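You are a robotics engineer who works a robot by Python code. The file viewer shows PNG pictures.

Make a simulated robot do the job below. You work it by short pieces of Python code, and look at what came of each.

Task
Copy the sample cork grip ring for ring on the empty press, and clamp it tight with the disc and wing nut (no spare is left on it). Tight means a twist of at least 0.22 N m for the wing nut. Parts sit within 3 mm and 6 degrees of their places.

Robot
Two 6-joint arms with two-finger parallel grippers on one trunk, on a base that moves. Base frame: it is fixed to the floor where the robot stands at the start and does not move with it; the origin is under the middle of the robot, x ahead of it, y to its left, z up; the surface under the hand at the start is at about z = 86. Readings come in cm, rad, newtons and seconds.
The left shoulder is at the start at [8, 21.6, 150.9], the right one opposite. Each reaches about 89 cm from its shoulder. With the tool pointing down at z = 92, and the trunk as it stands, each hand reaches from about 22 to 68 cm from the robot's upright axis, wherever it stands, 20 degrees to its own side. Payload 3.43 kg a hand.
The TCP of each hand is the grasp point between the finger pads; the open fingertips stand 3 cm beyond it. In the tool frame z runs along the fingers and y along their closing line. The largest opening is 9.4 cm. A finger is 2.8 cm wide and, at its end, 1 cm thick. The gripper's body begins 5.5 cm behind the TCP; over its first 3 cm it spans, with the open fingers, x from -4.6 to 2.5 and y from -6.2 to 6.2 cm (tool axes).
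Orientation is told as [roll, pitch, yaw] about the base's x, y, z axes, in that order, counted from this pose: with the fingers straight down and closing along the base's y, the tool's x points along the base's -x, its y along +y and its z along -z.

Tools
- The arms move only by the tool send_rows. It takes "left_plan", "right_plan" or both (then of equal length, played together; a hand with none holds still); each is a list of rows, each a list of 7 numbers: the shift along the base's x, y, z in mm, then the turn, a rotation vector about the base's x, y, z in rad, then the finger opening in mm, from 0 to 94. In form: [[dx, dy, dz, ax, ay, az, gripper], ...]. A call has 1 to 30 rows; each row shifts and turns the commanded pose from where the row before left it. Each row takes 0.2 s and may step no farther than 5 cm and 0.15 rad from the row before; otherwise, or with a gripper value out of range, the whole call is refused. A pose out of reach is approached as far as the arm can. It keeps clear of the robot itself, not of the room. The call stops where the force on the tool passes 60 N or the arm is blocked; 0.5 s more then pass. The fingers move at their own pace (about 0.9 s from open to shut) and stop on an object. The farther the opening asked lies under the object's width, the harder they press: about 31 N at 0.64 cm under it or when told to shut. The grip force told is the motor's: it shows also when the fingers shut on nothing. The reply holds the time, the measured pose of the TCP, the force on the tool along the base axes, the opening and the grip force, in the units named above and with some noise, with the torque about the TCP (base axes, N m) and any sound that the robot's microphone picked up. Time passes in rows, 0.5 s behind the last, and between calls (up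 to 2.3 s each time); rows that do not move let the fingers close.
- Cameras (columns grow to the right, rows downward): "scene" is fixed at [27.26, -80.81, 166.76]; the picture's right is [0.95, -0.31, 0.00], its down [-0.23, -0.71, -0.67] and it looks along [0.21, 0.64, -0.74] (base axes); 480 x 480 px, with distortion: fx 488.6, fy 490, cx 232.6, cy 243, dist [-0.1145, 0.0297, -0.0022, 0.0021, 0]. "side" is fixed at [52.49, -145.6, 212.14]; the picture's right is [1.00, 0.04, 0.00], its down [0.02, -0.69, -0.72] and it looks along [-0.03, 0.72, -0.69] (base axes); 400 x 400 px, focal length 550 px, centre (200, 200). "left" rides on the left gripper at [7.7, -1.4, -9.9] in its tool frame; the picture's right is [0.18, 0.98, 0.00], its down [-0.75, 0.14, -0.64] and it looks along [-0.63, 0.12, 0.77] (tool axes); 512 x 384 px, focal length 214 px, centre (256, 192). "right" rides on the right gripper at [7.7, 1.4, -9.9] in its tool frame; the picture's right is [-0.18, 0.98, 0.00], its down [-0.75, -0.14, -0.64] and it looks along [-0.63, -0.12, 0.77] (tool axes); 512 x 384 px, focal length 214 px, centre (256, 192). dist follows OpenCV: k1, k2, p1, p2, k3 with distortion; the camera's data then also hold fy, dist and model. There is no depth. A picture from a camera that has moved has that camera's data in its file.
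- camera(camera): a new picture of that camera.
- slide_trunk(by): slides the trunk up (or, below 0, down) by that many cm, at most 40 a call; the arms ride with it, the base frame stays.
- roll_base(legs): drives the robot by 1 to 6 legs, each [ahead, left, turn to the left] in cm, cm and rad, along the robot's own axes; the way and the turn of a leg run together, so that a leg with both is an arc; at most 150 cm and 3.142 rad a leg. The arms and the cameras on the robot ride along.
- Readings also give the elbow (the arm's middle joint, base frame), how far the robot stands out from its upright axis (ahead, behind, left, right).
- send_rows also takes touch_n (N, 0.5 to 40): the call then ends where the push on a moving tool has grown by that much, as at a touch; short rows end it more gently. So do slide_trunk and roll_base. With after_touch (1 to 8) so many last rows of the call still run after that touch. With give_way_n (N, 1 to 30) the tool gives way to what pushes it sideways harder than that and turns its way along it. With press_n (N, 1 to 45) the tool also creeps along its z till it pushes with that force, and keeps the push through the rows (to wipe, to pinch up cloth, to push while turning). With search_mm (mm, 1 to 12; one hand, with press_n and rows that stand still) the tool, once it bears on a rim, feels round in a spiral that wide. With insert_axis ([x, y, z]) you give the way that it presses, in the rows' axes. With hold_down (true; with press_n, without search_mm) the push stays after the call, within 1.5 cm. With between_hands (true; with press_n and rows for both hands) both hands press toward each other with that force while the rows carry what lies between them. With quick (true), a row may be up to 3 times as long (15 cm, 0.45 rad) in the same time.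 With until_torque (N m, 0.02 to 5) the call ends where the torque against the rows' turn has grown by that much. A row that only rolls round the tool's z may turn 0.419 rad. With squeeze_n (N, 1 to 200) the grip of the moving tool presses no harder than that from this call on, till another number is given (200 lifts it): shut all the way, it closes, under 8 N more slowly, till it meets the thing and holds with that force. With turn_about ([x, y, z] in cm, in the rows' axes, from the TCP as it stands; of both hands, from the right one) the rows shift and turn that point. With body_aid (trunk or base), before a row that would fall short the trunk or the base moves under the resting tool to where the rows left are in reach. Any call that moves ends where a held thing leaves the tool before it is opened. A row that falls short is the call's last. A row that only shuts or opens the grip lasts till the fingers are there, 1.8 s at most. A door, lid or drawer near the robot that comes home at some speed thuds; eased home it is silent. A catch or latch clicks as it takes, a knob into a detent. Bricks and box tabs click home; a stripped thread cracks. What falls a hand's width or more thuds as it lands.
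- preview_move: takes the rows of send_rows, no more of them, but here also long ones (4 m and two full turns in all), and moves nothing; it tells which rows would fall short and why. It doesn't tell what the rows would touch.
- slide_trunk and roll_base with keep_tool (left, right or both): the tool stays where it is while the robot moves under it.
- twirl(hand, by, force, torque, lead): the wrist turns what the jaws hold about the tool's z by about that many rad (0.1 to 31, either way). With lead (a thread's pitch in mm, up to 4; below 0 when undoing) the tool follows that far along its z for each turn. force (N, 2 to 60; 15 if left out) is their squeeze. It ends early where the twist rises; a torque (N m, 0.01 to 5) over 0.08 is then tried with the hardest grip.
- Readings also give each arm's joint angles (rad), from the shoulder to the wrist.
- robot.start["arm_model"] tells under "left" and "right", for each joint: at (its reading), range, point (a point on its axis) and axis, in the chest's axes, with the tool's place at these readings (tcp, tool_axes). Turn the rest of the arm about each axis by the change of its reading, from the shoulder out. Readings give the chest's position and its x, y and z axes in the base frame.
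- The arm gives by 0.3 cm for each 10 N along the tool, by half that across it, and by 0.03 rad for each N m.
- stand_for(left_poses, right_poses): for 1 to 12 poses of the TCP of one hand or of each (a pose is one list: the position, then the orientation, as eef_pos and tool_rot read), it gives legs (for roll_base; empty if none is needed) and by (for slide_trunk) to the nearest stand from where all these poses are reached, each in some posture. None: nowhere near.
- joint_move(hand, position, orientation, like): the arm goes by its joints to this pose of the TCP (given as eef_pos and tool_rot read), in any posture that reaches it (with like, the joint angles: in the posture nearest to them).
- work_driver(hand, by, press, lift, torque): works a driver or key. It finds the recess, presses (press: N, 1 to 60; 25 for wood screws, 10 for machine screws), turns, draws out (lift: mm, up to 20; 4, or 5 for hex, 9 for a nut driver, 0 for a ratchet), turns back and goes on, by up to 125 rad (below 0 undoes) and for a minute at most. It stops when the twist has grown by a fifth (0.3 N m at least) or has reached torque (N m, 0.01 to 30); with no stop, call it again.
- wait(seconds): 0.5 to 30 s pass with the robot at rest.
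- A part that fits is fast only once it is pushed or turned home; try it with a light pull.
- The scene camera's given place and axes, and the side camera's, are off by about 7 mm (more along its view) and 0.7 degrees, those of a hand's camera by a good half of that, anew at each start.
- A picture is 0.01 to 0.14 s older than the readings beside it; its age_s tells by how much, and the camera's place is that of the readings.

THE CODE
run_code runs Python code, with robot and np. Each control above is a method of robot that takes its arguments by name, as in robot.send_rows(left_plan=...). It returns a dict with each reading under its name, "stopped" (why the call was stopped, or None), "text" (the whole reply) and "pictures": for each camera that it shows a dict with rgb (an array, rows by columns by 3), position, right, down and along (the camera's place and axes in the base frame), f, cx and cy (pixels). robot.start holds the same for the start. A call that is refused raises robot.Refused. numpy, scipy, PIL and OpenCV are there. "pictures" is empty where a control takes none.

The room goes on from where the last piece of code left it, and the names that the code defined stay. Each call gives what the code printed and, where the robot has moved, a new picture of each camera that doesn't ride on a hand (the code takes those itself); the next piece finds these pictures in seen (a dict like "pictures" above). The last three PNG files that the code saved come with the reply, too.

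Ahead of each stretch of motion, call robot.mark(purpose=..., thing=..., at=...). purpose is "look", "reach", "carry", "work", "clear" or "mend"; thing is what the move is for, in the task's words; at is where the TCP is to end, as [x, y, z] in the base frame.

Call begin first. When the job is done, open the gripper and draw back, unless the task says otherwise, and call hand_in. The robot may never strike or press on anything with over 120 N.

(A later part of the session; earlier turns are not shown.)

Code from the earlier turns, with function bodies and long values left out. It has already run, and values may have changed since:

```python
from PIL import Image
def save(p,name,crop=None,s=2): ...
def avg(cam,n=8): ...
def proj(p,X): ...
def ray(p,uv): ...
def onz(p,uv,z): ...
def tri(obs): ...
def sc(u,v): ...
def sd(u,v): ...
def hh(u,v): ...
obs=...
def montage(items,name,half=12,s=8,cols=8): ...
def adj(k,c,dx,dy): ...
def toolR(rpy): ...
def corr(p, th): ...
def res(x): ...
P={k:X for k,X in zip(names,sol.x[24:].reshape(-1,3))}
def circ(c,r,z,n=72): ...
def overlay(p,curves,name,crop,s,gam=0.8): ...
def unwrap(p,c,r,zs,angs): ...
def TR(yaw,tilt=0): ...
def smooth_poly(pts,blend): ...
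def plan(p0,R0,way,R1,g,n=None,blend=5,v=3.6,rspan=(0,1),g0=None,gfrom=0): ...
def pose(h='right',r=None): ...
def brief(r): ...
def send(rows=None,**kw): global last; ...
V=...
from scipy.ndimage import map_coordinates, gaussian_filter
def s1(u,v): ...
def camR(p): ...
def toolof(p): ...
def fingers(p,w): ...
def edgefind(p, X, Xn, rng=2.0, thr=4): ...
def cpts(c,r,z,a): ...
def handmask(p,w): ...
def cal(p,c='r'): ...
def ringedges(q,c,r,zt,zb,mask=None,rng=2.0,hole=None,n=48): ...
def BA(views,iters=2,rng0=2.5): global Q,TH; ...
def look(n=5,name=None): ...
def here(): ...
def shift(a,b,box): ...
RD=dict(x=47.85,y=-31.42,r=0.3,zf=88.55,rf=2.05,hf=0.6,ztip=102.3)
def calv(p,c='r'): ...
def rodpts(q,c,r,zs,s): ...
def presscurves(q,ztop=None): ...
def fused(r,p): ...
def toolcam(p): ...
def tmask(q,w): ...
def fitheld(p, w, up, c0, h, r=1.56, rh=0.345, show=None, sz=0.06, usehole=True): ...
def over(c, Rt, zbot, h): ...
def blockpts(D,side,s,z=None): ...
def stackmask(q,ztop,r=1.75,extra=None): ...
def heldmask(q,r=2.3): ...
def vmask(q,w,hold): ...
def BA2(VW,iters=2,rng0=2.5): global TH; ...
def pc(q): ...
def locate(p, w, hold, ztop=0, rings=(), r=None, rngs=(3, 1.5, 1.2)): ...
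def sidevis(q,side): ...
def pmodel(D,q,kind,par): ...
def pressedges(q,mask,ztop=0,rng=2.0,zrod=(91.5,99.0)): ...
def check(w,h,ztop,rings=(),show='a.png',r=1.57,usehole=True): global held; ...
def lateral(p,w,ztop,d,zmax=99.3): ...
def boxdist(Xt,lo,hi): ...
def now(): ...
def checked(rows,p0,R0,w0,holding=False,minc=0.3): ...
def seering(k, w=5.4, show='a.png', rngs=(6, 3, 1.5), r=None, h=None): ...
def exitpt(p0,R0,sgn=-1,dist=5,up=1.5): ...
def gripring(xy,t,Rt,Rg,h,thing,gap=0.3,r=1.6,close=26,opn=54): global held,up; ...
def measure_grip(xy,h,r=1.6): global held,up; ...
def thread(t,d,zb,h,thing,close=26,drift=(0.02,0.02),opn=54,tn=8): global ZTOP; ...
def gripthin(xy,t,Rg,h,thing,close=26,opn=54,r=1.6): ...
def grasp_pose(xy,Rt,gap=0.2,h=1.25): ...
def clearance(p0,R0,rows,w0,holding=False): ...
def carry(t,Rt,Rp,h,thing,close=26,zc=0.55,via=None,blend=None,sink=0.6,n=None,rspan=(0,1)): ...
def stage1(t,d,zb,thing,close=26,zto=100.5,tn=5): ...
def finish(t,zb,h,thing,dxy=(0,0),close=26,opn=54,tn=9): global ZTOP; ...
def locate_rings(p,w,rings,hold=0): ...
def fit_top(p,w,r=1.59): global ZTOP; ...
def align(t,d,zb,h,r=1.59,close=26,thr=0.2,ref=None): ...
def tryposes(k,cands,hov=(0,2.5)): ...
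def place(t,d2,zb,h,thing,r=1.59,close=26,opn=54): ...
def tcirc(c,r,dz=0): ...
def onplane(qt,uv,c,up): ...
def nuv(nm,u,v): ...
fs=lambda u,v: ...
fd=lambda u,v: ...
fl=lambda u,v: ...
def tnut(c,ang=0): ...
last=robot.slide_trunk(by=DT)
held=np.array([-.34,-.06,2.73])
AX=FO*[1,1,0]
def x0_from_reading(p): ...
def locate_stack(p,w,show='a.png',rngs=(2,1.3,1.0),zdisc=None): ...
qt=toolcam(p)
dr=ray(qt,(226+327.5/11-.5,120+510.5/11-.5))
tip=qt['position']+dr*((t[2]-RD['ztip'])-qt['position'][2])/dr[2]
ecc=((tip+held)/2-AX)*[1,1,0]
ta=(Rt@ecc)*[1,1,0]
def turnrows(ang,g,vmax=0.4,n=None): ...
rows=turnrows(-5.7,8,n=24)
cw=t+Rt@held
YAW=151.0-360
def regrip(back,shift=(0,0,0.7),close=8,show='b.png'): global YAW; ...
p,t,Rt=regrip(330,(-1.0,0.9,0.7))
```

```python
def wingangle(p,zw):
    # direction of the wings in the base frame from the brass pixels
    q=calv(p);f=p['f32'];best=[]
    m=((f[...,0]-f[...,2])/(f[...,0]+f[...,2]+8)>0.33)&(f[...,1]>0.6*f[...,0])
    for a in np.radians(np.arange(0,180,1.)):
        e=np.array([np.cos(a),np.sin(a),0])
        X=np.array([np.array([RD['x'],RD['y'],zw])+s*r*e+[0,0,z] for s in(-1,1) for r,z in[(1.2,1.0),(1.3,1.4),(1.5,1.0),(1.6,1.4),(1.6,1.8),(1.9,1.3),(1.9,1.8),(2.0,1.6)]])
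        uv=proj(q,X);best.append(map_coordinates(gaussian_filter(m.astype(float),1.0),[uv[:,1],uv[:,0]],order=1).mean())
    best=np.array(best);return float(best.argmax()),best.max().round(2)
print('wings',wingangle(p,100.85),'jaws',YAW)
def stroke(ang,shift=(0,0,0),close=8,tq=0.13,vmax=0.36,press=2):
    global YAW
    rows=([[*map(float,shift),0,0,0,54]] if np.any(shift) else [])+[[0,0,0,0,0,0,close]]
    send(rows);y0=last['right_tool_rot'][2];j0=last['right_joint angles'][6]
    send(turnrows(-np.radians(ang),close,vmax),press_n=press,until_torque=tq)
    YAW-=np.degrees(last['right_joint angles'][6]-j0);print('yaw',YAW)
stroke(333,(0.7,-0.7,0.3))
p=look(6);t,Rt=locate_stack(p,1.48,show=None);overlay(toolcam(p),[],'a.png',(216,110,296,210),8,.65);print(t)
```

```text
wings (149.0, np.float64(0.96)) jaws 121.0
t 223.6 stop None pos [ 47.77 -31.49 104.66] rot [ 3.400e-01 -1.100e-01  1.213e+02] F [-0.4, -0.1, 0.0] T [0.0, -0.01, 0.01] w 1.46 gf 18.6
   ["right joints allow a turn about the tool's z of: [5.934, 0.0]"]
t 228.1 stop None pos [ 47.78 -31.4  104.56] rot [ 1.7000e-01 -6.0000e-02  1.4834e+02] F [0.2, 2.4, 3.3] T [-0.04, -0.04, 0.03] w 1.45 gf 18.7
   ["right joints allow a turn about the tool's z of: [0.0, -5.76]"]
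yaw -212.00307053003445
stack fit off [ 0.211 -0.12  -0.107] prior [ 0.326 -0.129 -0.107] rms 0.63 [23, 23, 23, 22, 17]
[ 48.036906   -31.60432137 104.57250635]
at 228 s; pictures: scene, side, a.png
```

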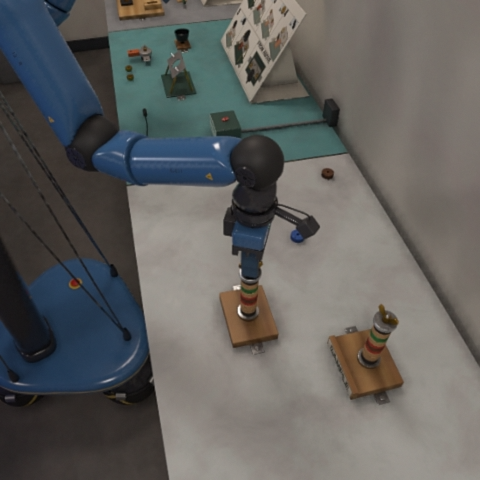

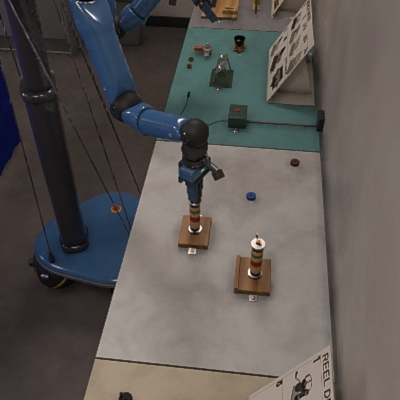

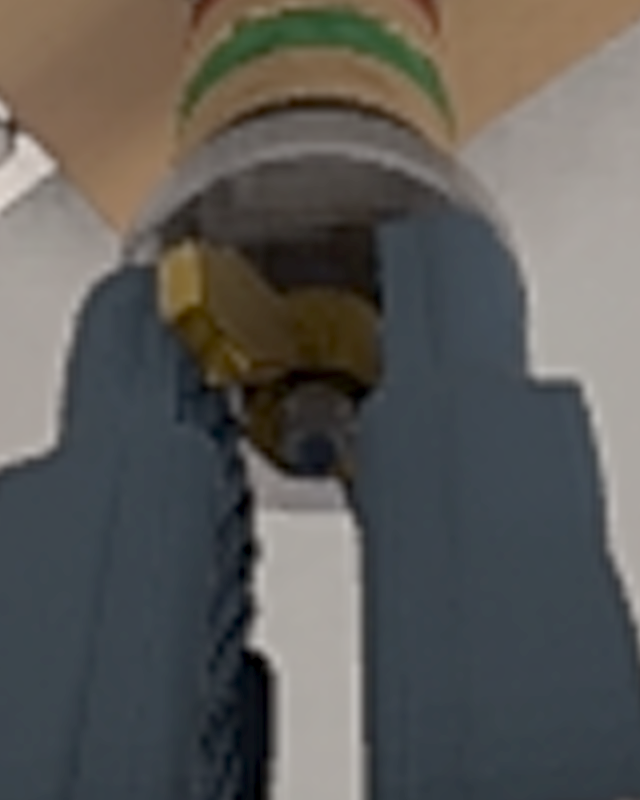

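```python
p,t,Rt=regrip(214,(0,0.4,0.7));wd=wingangle(p,100.75);print('wings',wd,'jaws',YAW)
lag=(wd[0]-YAW+90)%180-90;print('lag',lag)
if abs(lag)<36:
    c=Rt.T@(np.array([RD['x'],RD['y'],RD['ztip']])-t);er=(Rt@((c-AX)*[1,1,0]))*10
    stroke(YAW+212,(er[0]*.7,er[1]*.7,0) if np.linalg.norm(er[:2])>1.0 else (0,0,0))
    p=look(6);t,Rt=locate_stack(p,1.48,show=None);overlay(toolcam(p),[],'a.png',(216,110,296,210),8,.65);print(t)
```

```text
t 231.6 stop None pos [ 47.78 -31.41 104.59] rot [ 0.17 -0.06  2.52] F [0.5, -0.7, -0.4] T [-0.02, -0.03, -0.02] w 5.38 gf 0.0
   ["right joints allow a turn about the tool's z of: [3.84, -2.094]"]
stack fit off [ 0.086 -0.061 -0.189] prior [-0.029 -0.004 -0.02 ] rms 0.67 [23, 24, 24, 24, 25, 36]
rod tip in tool [-0.006 -0.023  2.147] axis error (base) [-0.215  0.018]
wings (169.0, np.float64(0.91)) jaws 1.9969294699655507
lag -12.99692946996555
t 232.8 stop None pos [ 47.53 -31.48 104.58] rot [ 0.23 -0.06  2.52] F [-0.2, 2.2, 0.4] T [0.06, 0.02, 0.01] w 1.48 gf 23.9
   ["right joints allow a turn about the tool's z of: [3.84, -2.094]"]
t 235.7 stop None pos [ 47.81 -31.4  104.43] rot [ 0.0000e+00 -6.0000e-02  1.4857e+02] F [3.8, 1.4, 2.1] T [0.02, -0.11, 0.05] w 1.47 gf 22.3
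   ["right joints allow a turn about the tool's z of: [0.0, -5.76]"]
yaw -212.00280701139692
stack fit off [ 0.185 -0.141 -0.025] prior [ 0.355 -0.158 -0.034] rms 0.64 [24, 24, 20, 22, 17]
[ 47.99945236 -31.58375982 104.42070403]
at 236 s; pictures: scene, side, b.png, a.png
```

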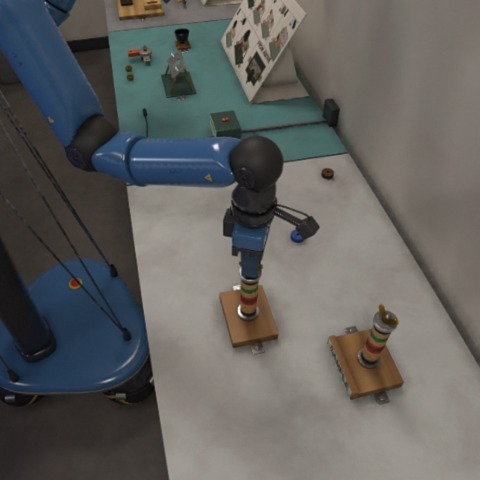

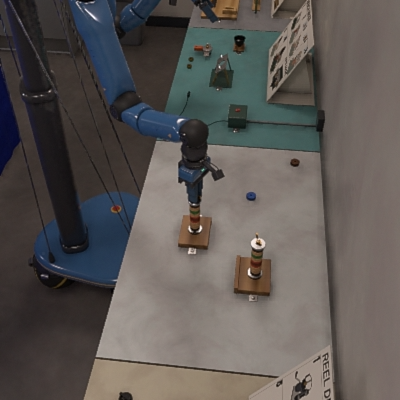

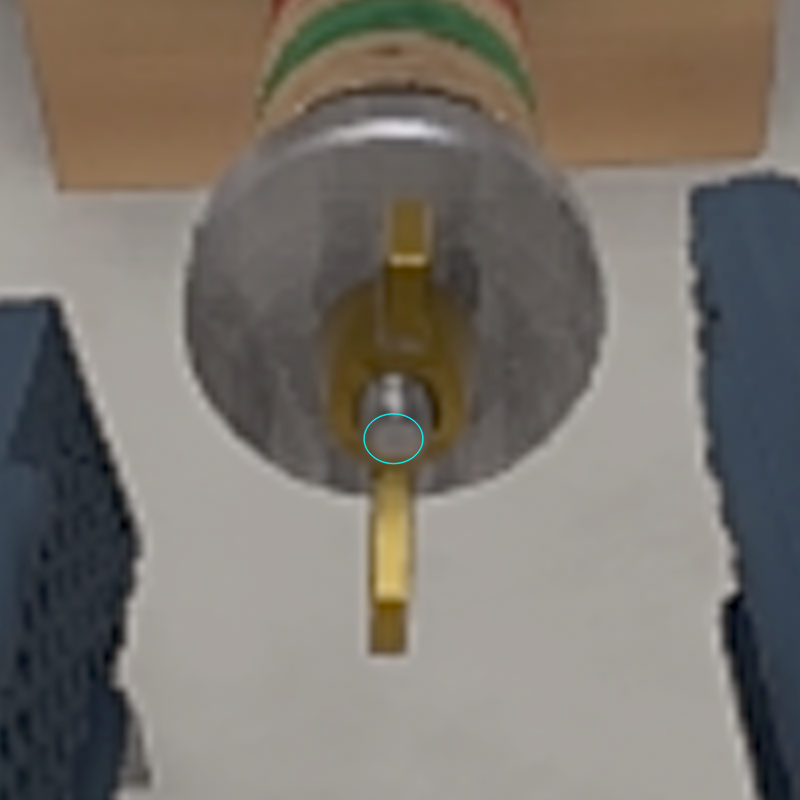

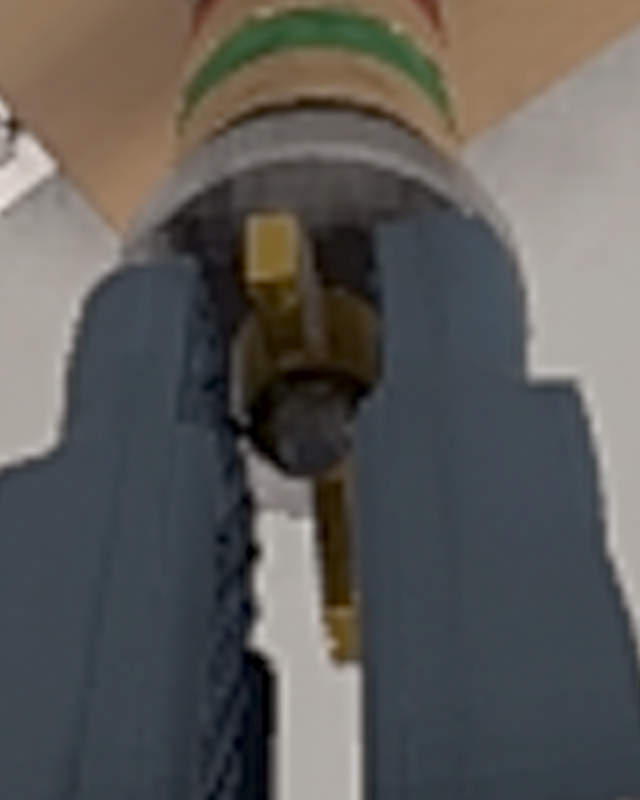

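```python
p,t,Rt=regrip(333,(1.5,0.1,0.5));wd=wingangle(p,100.63);print('wings',wd,'jaws',YAW)
lag=(wd[0]-YAW+90)%180-90;print('lag',lag)
if abs(lag)<36:
    stroke(YAW+212)
    p=look(6);t,Rt=locate_stack(p,1.48,show=None);overlay(toolcam(p),[],'a.png',(216,110,296,210),8,.65);print(t)
```

```text
t 240.9 stop None pos [ 47.78 -31.52 104.32] rot [  0.46   0.   121.52] F [0.2, -0.2, 1.0] T [0.03, 0.0, 0.0] w 5.44 gf 0.1
   ["right joints allow a turn about the tool's z of: [5.934, 0.0]"]
stack fit off [ 0.31  -0.042 -0.172] prior [ 0.393 -0.237 -0.03 ] rms 0.89 [22, 24, 22, 22, 22, 36]
rod tip in tool [-0.105 -0.038  1.909] axis error (base) [ 0.049 -0.105]
wings (145.0, np.float64(0.96)) jaws 120.99719298860308
lag 24.002807011396925
t 241.9 stop None pos [ 47.81 -31.49 104.32] rot [  0.46   0.   121.52] F [1.0, 0.5, -0.5] T [0.0, -0.07, -0.01] w 1.47 gf 21.9
   ["right joints allow a turn about the tool's z of: [5.934, 0.0]"]
t 246.2 stop None pos [ 47.68 -31.5  104.13] rot [ 3.4000e-01 -1.1000e-01  1.4834e+02] F [1.2, 2.1, 0.8] T [0.09, -0.01, 0.03] w 1.47 gf 22.3
   ["right joints allow a turn about the tool's z of: [0.0, -5.76]"]
yaw -212.2923564389968
stack fit off [ 0.184 -0.188  0.025] prior [ 0.291 -0.287  0.01 ] rms 0.66 [23, 24, 23, 22, 16]
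[ 47.9592846  -31.54653522 104.1076801 ]
at 246 s; pictures: scene, side, b.png, a.png
```

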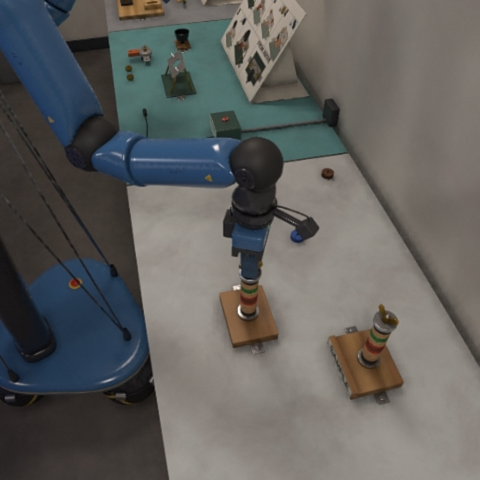

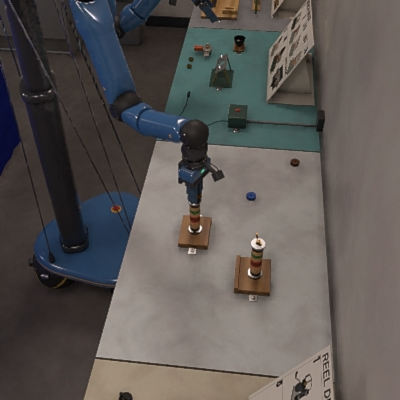

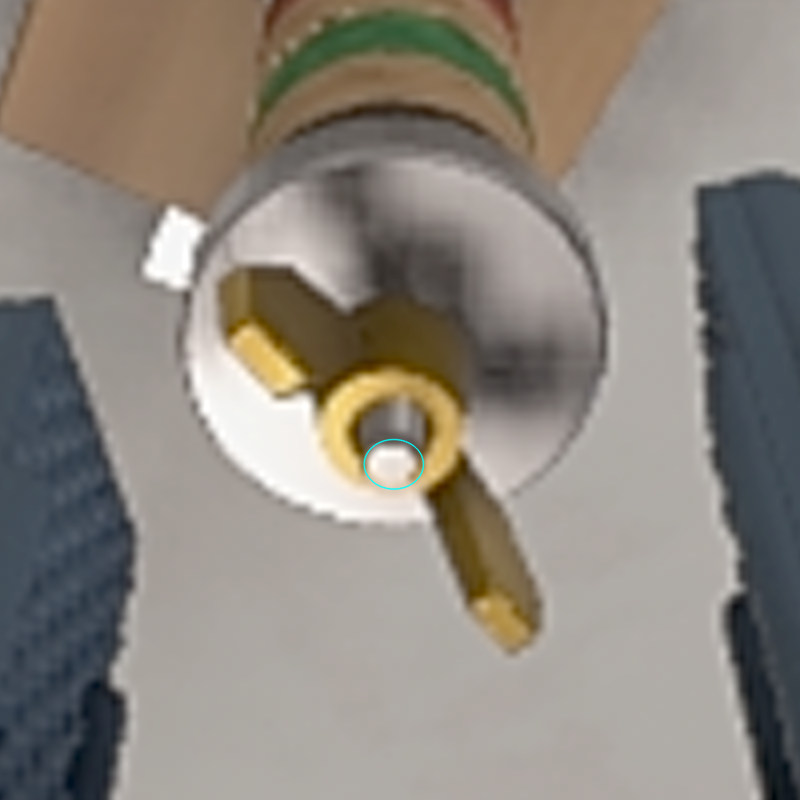

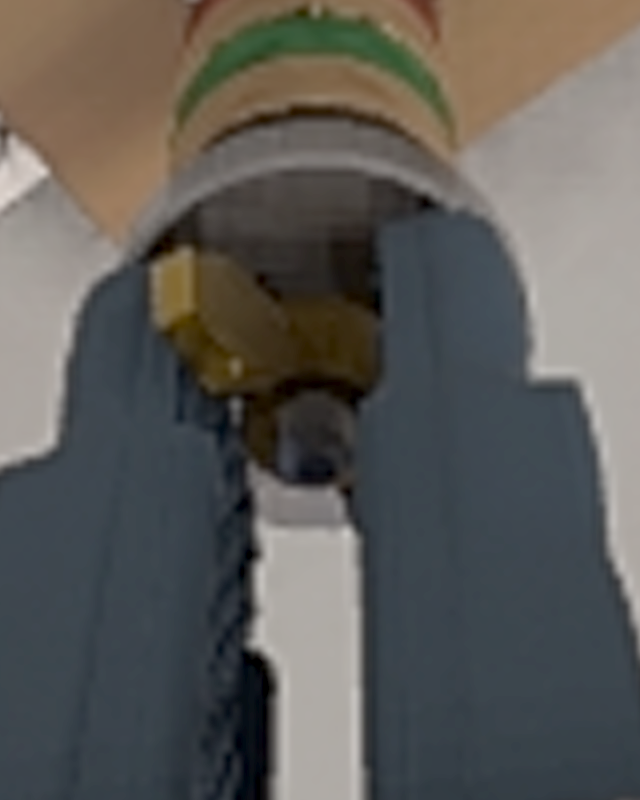

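```python
p,t,Rt=regrip(200,(0.3,0.4,2.0));wd=wingangle(p,100.5);print('wings',wd,'jaws',YAW)
lag=(wd[0]-YAW+90)%180-90;print('lag',lag)
def stroke2(ang,close=8,tq=0.15,vmax=0.25,doclose=True):
    global YAW
    if doclose: send([[0,0,0,0,0,0,close]])
    j0=last['right_joint angles'][6]
    send(turnrows(-np.radians(ang),close,vmax),until_torque=tq)
    YAW-=np.degrees(last['right_joint angles'][6]-j0);print('yaw',YAW)
if abs(lag)<36:
    stroke2(YAW+212)
    p=look(6);t,Rt=locate_stack(p,1.48,show=None);overlay(toolcam(p),[],'a.png',(216,110,296,210),8,.65);print(t)
```

```text
t 249.6 stop None pos [ 47.69 -31.46 104.39] rot [  0.17  -0.23 -11.4 ] F [-0.2, -0.2, -0.5] T [-0.01, 0.03, -0.01] w 5.38 gf 0.1
   ["right joints allow a turn about the tool's z of: [3.491, -2.269]"]
stack fit off [ 0.21  -0.021 -0.179] prior [0.03  0.001 0.023] rms 0.75 [24, 24, 23, 24, 26, 36]
rod tip in tool [-0.04  -0.068  1.896] axis error (base) [-0.18   0.018]
wings (170.0, np.float64(0.93)) jaws -12.29235643899679
lag 2.2923564389967623
t 251.2 stop None pos [ 47.69 -31.48 104.39] rot [  0.17  -0.23 -11.34] F [-1.0, 0.1, 0.2] T [0.03, -0.02, -0.03] w 1.41 gf 31.0
   ["right joints allow a turn about the tool's z of: [3.491, -2.269]"]
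t 254.6 stop None pos [ 47.67 -31.45 104.34] rot [ 1.1000e-01 -4.0000e-01  1.4845e+02] F [-2.3, 1.4, 0.2] T [0.0, 0.09, 0.01] w 1.41 gf 30.9
   ["right joints allow a turn about the tool's z of: [0.0, -5.76]"]
yaw -212.42651427819334
stack fit off [ 0.28  -0.166  0.085] prior [ 0.341 -0.236  0.09 ] rms 0.6 [22, 24, 22, 22, 15]
[ 47.97494346 -31.54684255 104.26278724]
at 255 s; pictures: scene, side, b.png, a.png
```

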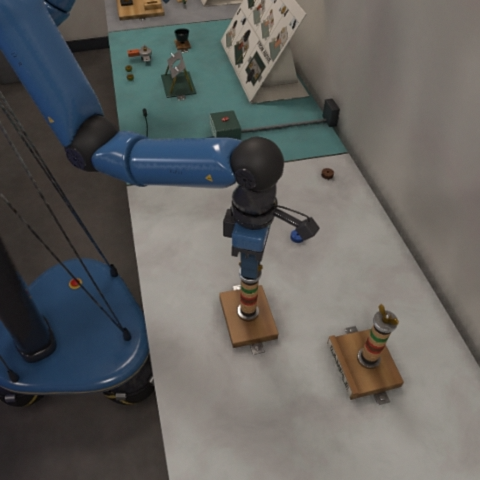

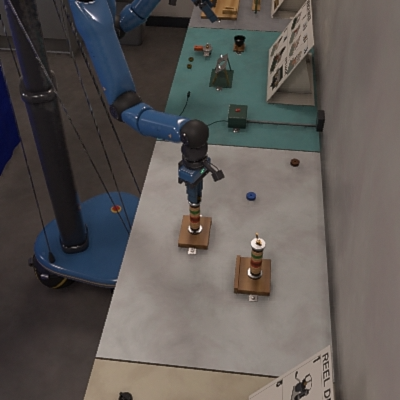

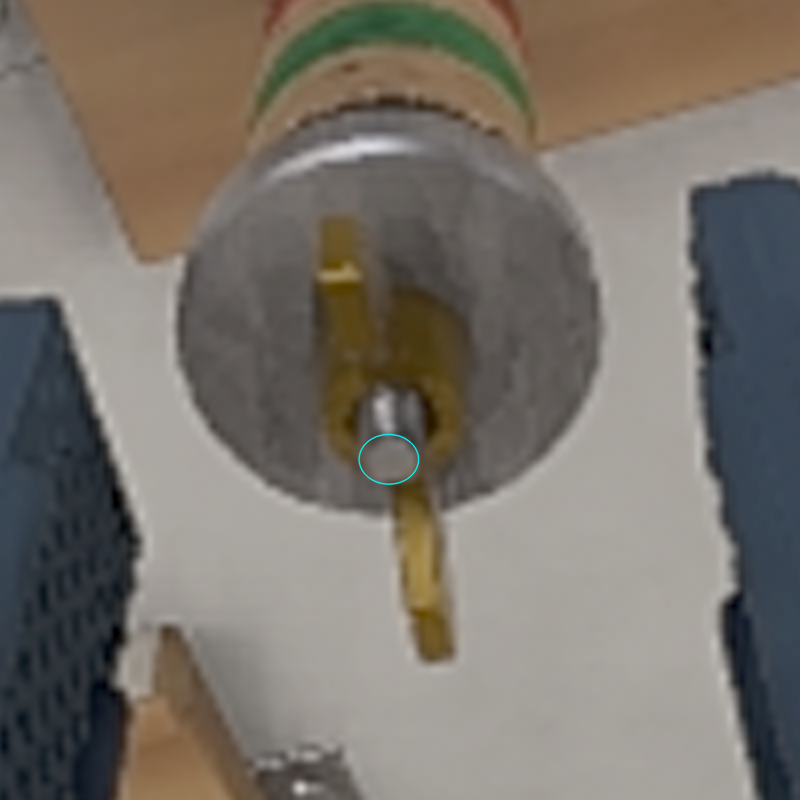

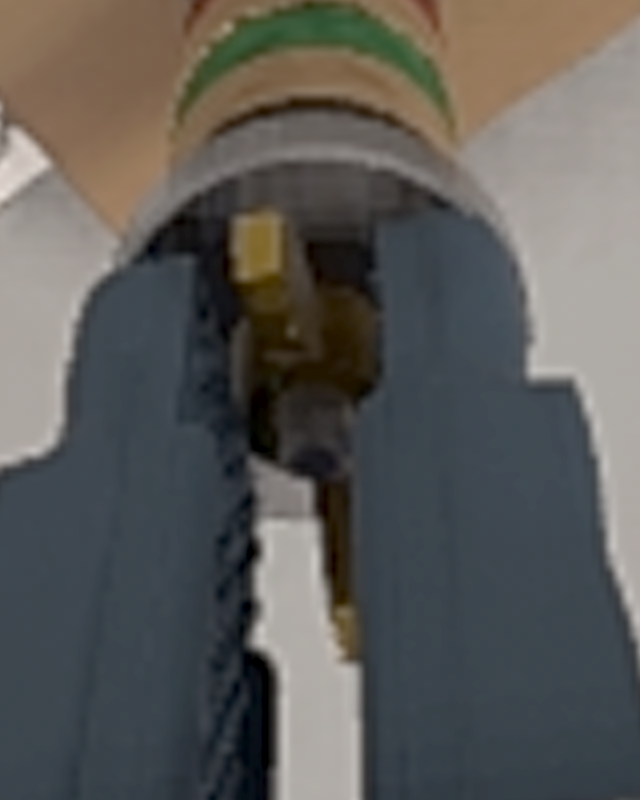

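```python
p,t,Rt=regrip(333,(0,0,0));wd=wingangle(p,100.45);print('wings',wd,'jaws',YAW)
lag=(wd[0]-YAW+90)%180-90;print('lag',lag)
if abs(lag)<36:
    stroke2(YAW+212,vmax=0.23)
    p=look(6);t,Rt=locate_stack(p,1.48,show=None);overlay(toolcam(p),[],'a.png',(216,110,296,210),8,.65);print(t)
```

```text
t 259.0 stop None pos [ 47.83 -31.54 104.37] rot [  0.17  -0.17 121.75] F [-0.6, 0.0, 0.0] T [0.01, 0.02, -0.01] w 5.43 gf 0.1
   ["right joints allow a turn about the tool's z of: [5.934, 0.0]"]
stack fit off [ 0.162 -0.133 -0.177] prior [ 0.259 -0.323 -0.06 ] rms 0.8 [22, 24, 22, 22, 24, 34]
rod tip in tool [-0.14   0.057  1.997] axis error (base) [-0.049 -0.124]
wings (147.0, np.float64(0.96)) jaws 120.57348572180666
lag 26.426514278193338
t 259.9 stop None pos [ 47.72 -31.38 104.42] rot [  0.17  -0.29 121.75] F [-2.0, 0.1, 0.4] T [0.0, 0.03, 0.01] w 1.47 gf 22.3
   ["right joints allow a turn about the tool's z of: [5.934, 0.0]"]
t 264.4 stop stopped in row 20 (right hand): the torque grew by the amount asked; the commanded pose is now the measured one pos [ 47.71 -31.38 104.39] rot [-6.0000e-02 -2.9000e-01 -1.0869e+02] F [-1.5, 0.4, -0.1] T [-0.01, 0.03, 0.34] w 1.48 gf 23.2
   ["right joints allow a turn about the tool's z of: [1.92, -4.014]", 'stopped in row 20 (right hand): the torque grew by the amount asked; the commanded pose is now the measured one']
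yaw -109.87013947981046
stack fit off [ 0.2    0.181 -0.098] prior [ 0.248  0.242 -0.104] rms 0.46 [20, 24, 21, 21, 9]
[ 48.00442197 -31.31257595 104.40773197]
at 264 s; pictures: scene, side, b.png, a.png
```

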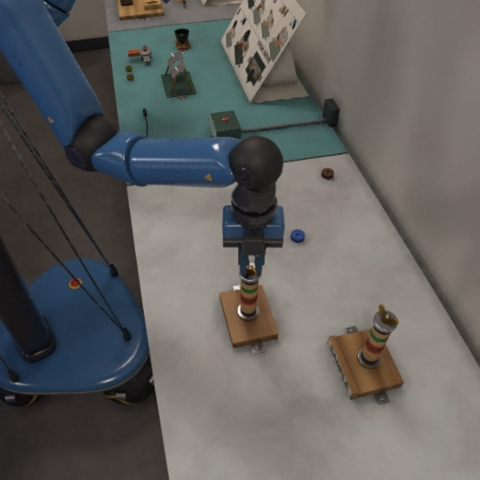

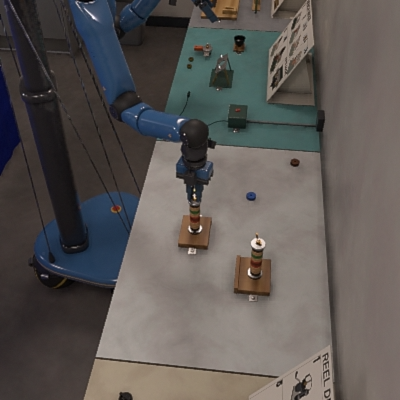

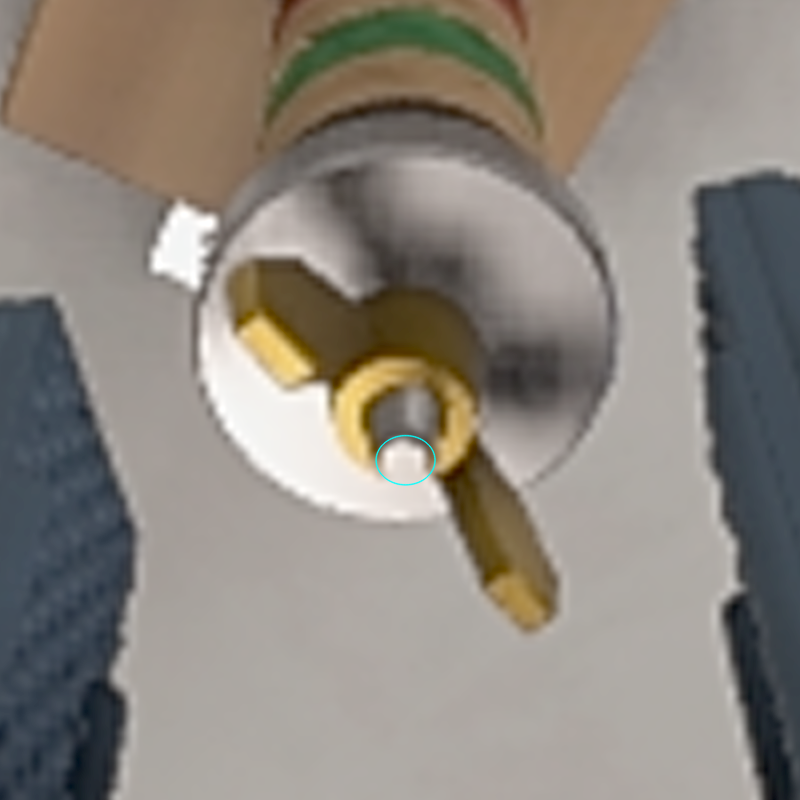

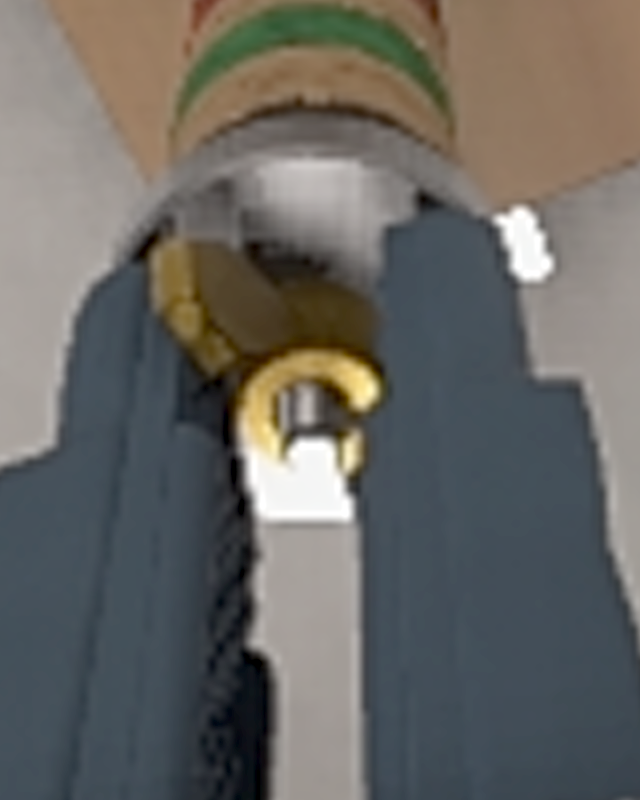

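```python
last=robot.wait(seconds=1.0);brief(last);print([l for l in last['text'].split('\n') if 'mean' in l or 'sound' in l])
last=robot.wait(seconds=0.5);brief(last)
```

```text
t 265.4 stop None pos [ 47.71 -31.38 104.39] rot [ 6.0000e-02 -2.3000e-01 -1.0892e+02] F [-0.8, 0.1, 0.8] T [-0.22, -0.08, 0.32] w 1.48 gf 22.9
['left_mean force: [0.21, -0.14, 0.01]', 'right_mean force: [-0.98, -0.02, 0.62]']
t 265.9 stop None pos [ 47.71 -31.38 104.39] rot [ 6.0000e-02 -2.3000e-01 -1.0892e+02] F [-2.1, 1.3, 1.1] T [-0.17, -0.04, 0.35] w 1.48 gf 22.8
at 266 s; pictures: scene, side
```

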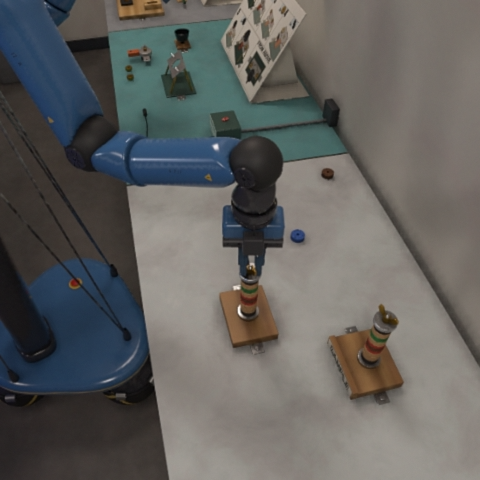

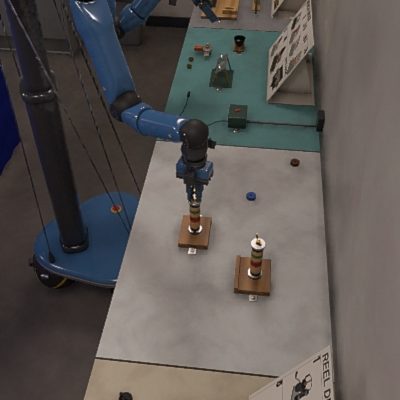

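```python
end=np.array([50.0,-13.0,108.0]);robot.mark(purpose='clear',thing='wing nut',at=end.tolist())
send([[0,0,0,0,0,0,56]])
p=look(6);V['fin0']=p;overlay(cal(p),[],'b.png',(196,70,316,210),6,.7)
p0,Rn=now();Re=TR(-70,14)
rows=plan(p0,Rn,[p0+[0,0,2.7],p0+[2.5,3.0,2.9],end],Re,70,blend=[0.8,2],rspan=(0.25,1),n=13,g0=56,gfrom=.3)
pv=robot.preview_move(right_plan=rows)['text'];print(pv);print((p0+np.cumsum(np.array(rows)[:,:3],0)/10).round(1)[:6])
if pv.startswith('every'):
    send(rows)
    S3=avg('scene',10);D3=avg('side',10)
    Image.fromarray(np.hstack([overlay(cal(S3,'s'),[],None,(215,250,415,400),5,.8),overlay(cal(D3,'d'),[],None,(170,180,285,305),6,.8)])).save('a.png')
    V['fin']=look(6);save(V['fin'],'r.png')
```

```text
t 266.8 stop None pos [ 47.77 -31.35 104.29] rot [ 6.0000e-02 -2.9000e-01 -1.0949e+02] F [1.1, -0.7, 0.4] T [0.0, 0.02, 0.0] w 5.53 gf 0.2
   ["right joints allow a turn about the tool's z of: [1.92, -4.014]"]
every row is in reach
[[ 47.7 -31.3 104.7]
 [ 47.7 -31.3 105.7]
 [ 48.1 -30.9 107. ]
 [ 49.5 -29.1 107.2]
 [ 50.2 -27.  107.3]
 [ 50.2 -24.9 107.4]]
t 268.6 stop None pos [ 50.25 -26.23 107.19] rot [   1.15   -2.06 -105.2 ] F [0.3, 0.5, -0.3] T [0.0, 0.02, 0.03] w 6.98 gf 0.0
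   ['right hand out of reach, approached as far as the arm can: row 6 (row 6: joint 5 at its end (1 is at the shoulder); short by 1.2 cm and 0.052 rad)', "right joints allow a turn about the tool's z of: [1.745, -4.014]"]
at 269 s; pictures: scene, side, b.png, a.png, r.png
```

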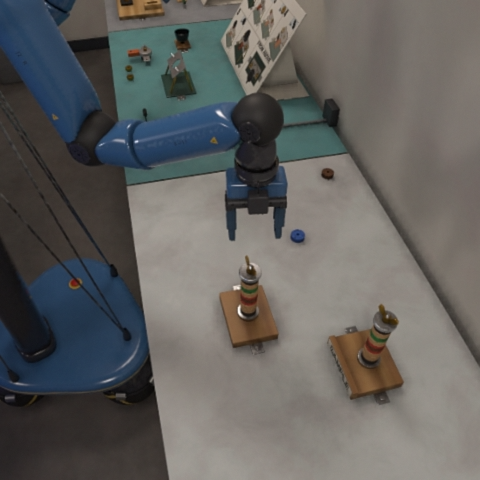

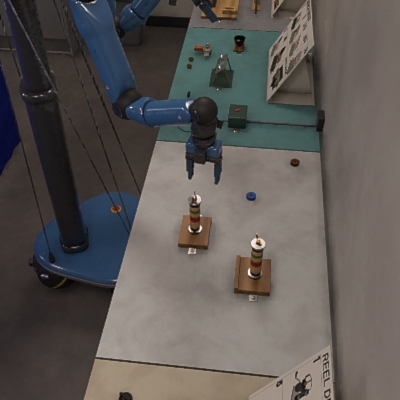

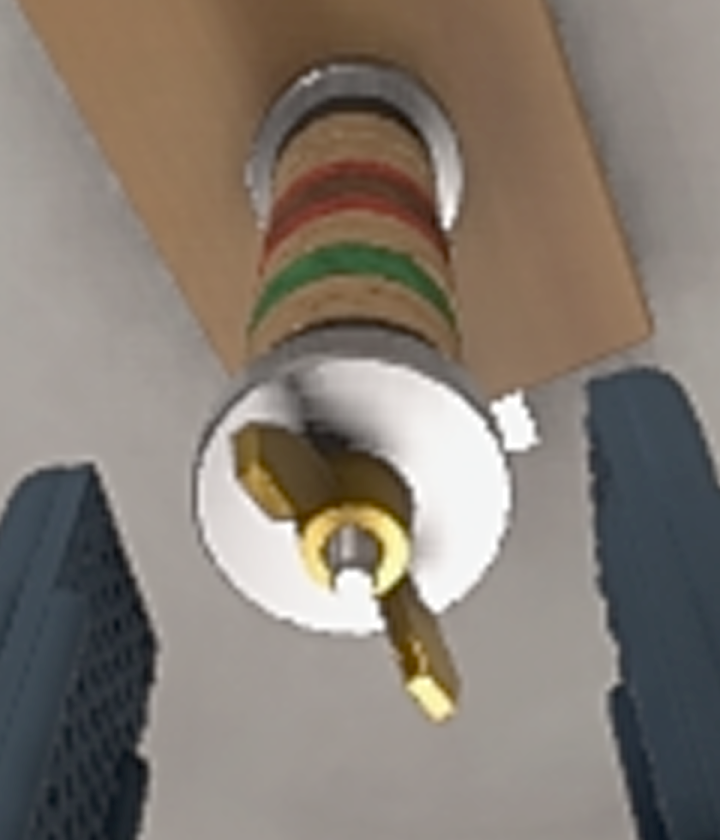

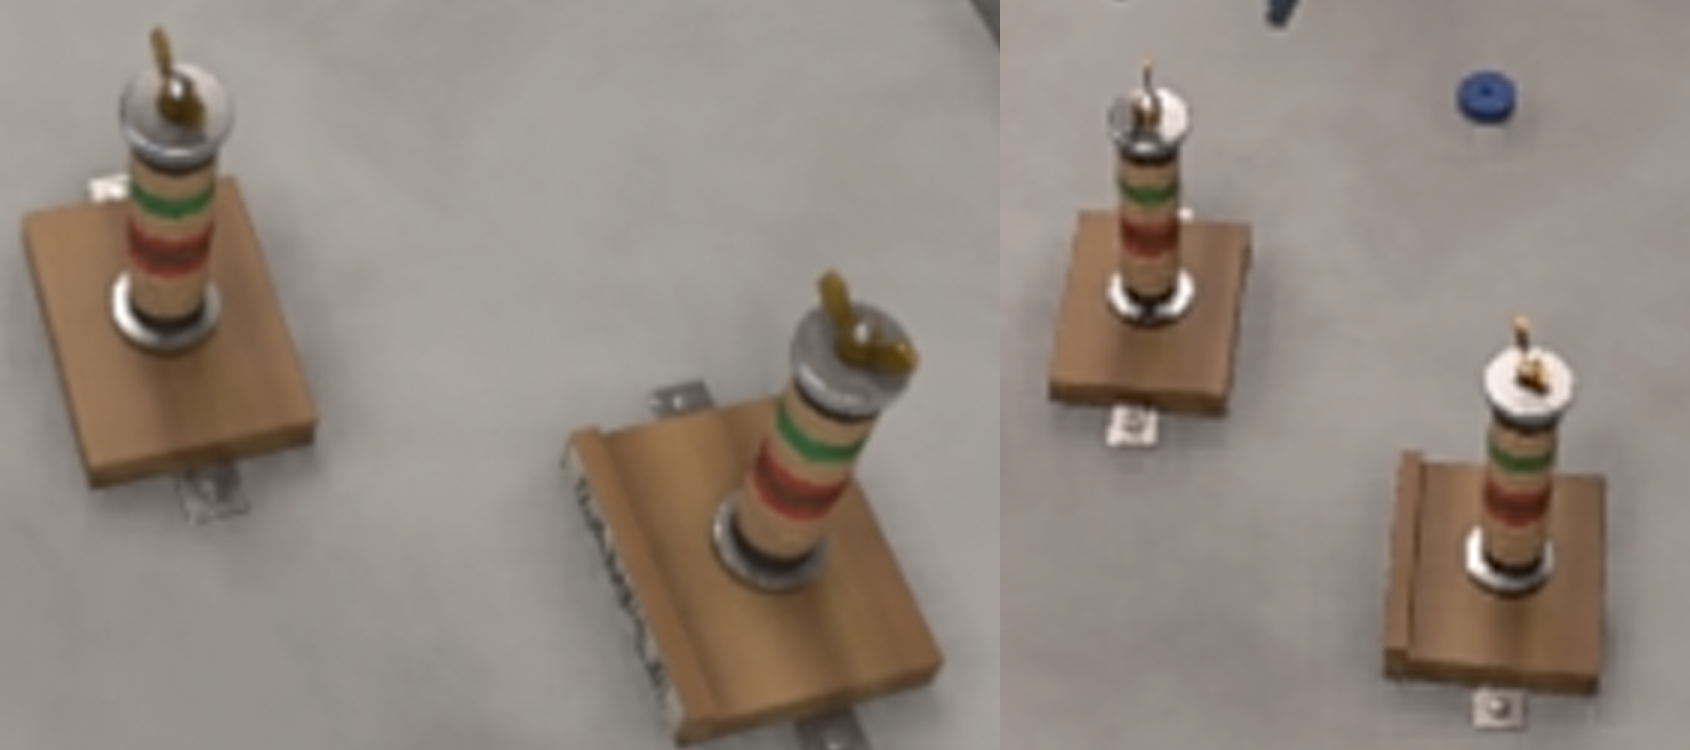

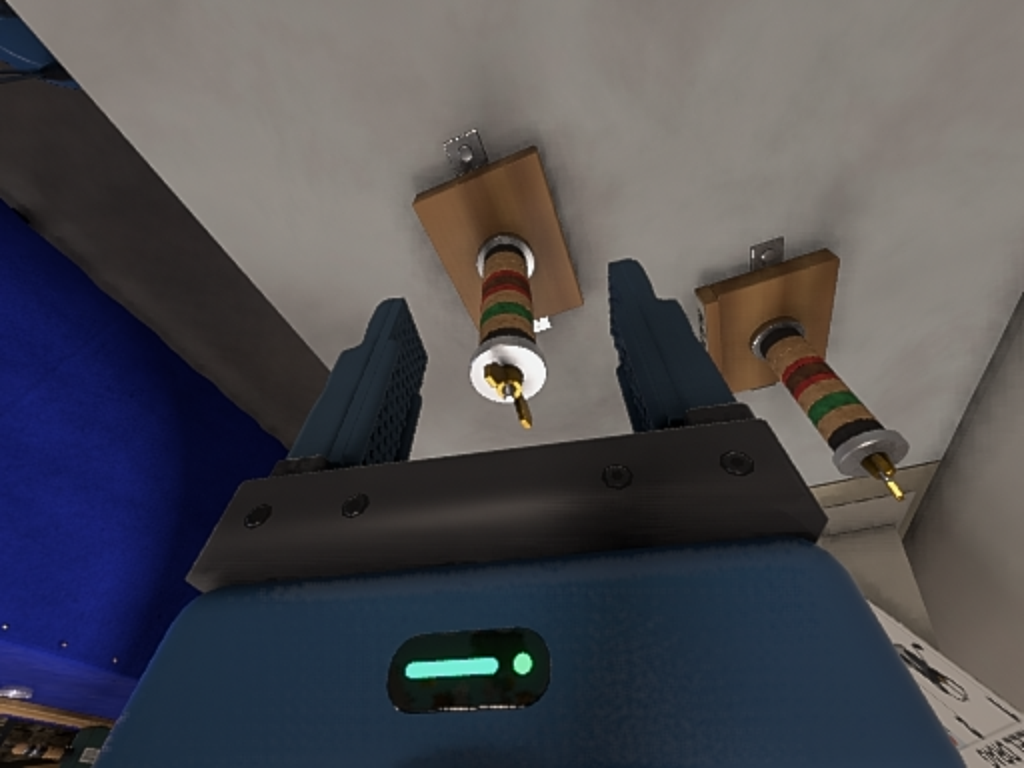

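```python
end=np.array([58.0,-11.0,108.0]);robot.mark(purpose='clear',thing='wing nut',at=end.tolist())
p0,Rn=now();rows=plan(p0,Rn,[end],TR(-80,10),80,n=8)
pv=robot.preview_move(right_plan=rows)['text'];print(pv)
if pv.startswith('every'): send(rows)
S4=avg('scene',10);D4=avg('side',10);qs=cal(S4,'s');qd=cal(D4,'d')
sp=tri([(qs,obs['stip']['s']),(qd,obs['stip']['d'])]);print('sample tip',sp.round(2))
zs=np.arange(102,86.5,-0.02);outs=[]
for q in (qs,qd):
    for c in (np.array([RD['x'],RD['y']]),sp[:2]):
        d=q['position'][:2]-c;a0=np.arctan2(d[1],d[0])
        im=unwrap(q,c,1.58,zs,a0+np.linspace(-1,1,160));outs.append(np.clip(255*(im/255.)**.7,0,255).astype(np.uint8))
    outs.append(np.zeros((len(zs),20,3),np.uint8))
Image.fromarray(np.hstack(outs)).save('a.png')
overlay(qs,[circ(P[k],1.6,P[k][2]) for k in('blue','brownB')],'b.png',(130,150,420,430),3,.9)
```

```text
every row is in reach
t 271.3 stop None pos [ 57.97 -11.03 107.67] rot [ -0.34  -9.85 -80.04] F [-0.1, -0.2, -0.8] T [0.03, -0.02, -0.02] w 7.94 gf 0.2
   ["right joints allow a turn about the tool's z of: [1.92, -4.014]"]
sample tip [ 65.33 -48.07 101.71]
at 271 s; pictures: scene, side, a.png, b.png
```

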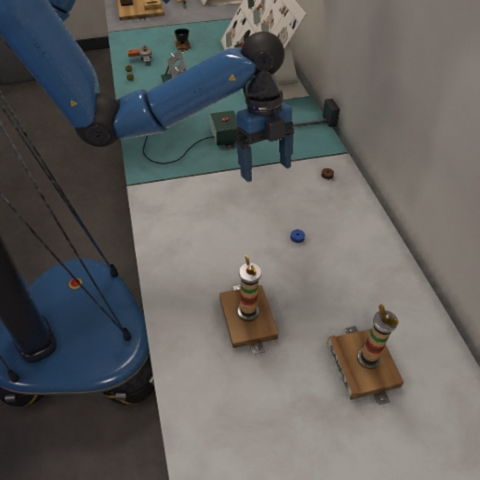

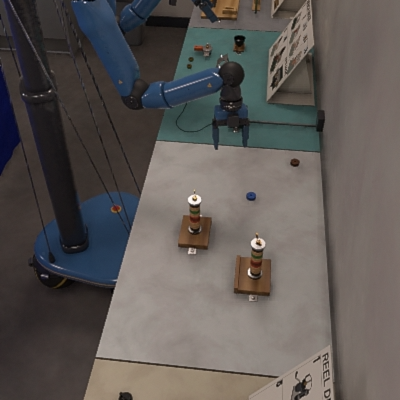

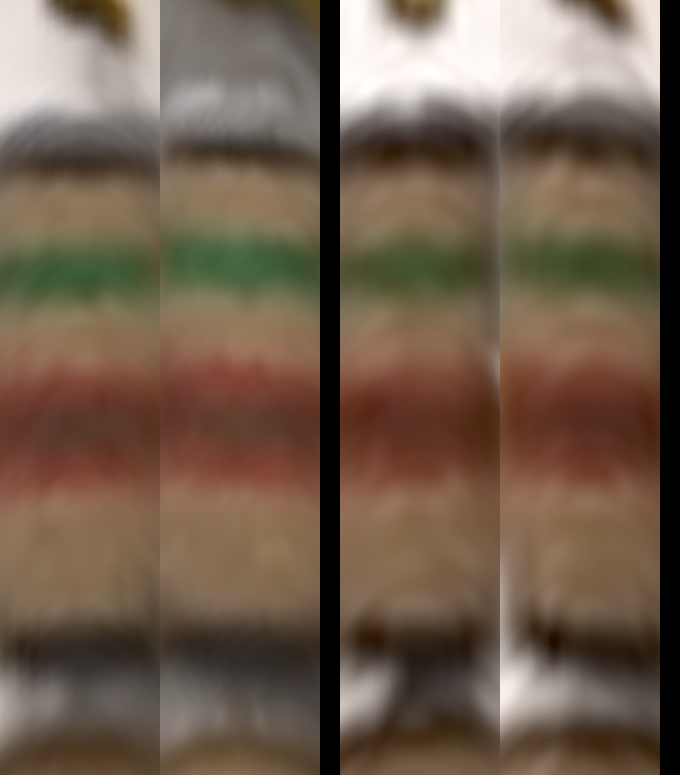

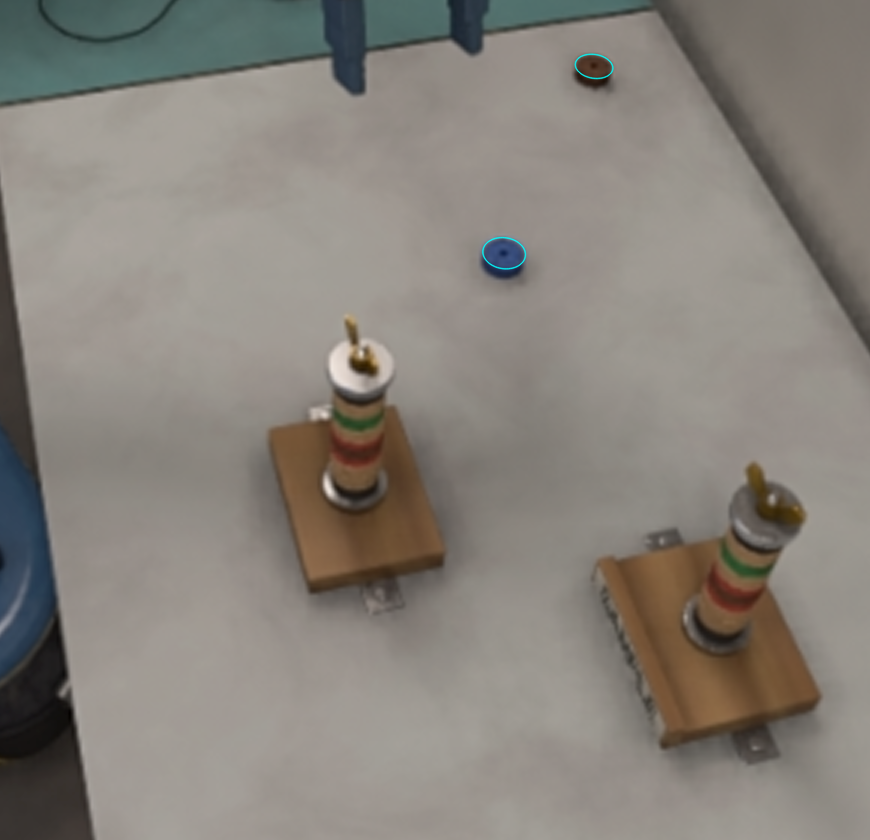

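Request:
hand_in()

```text
Handed in.
```

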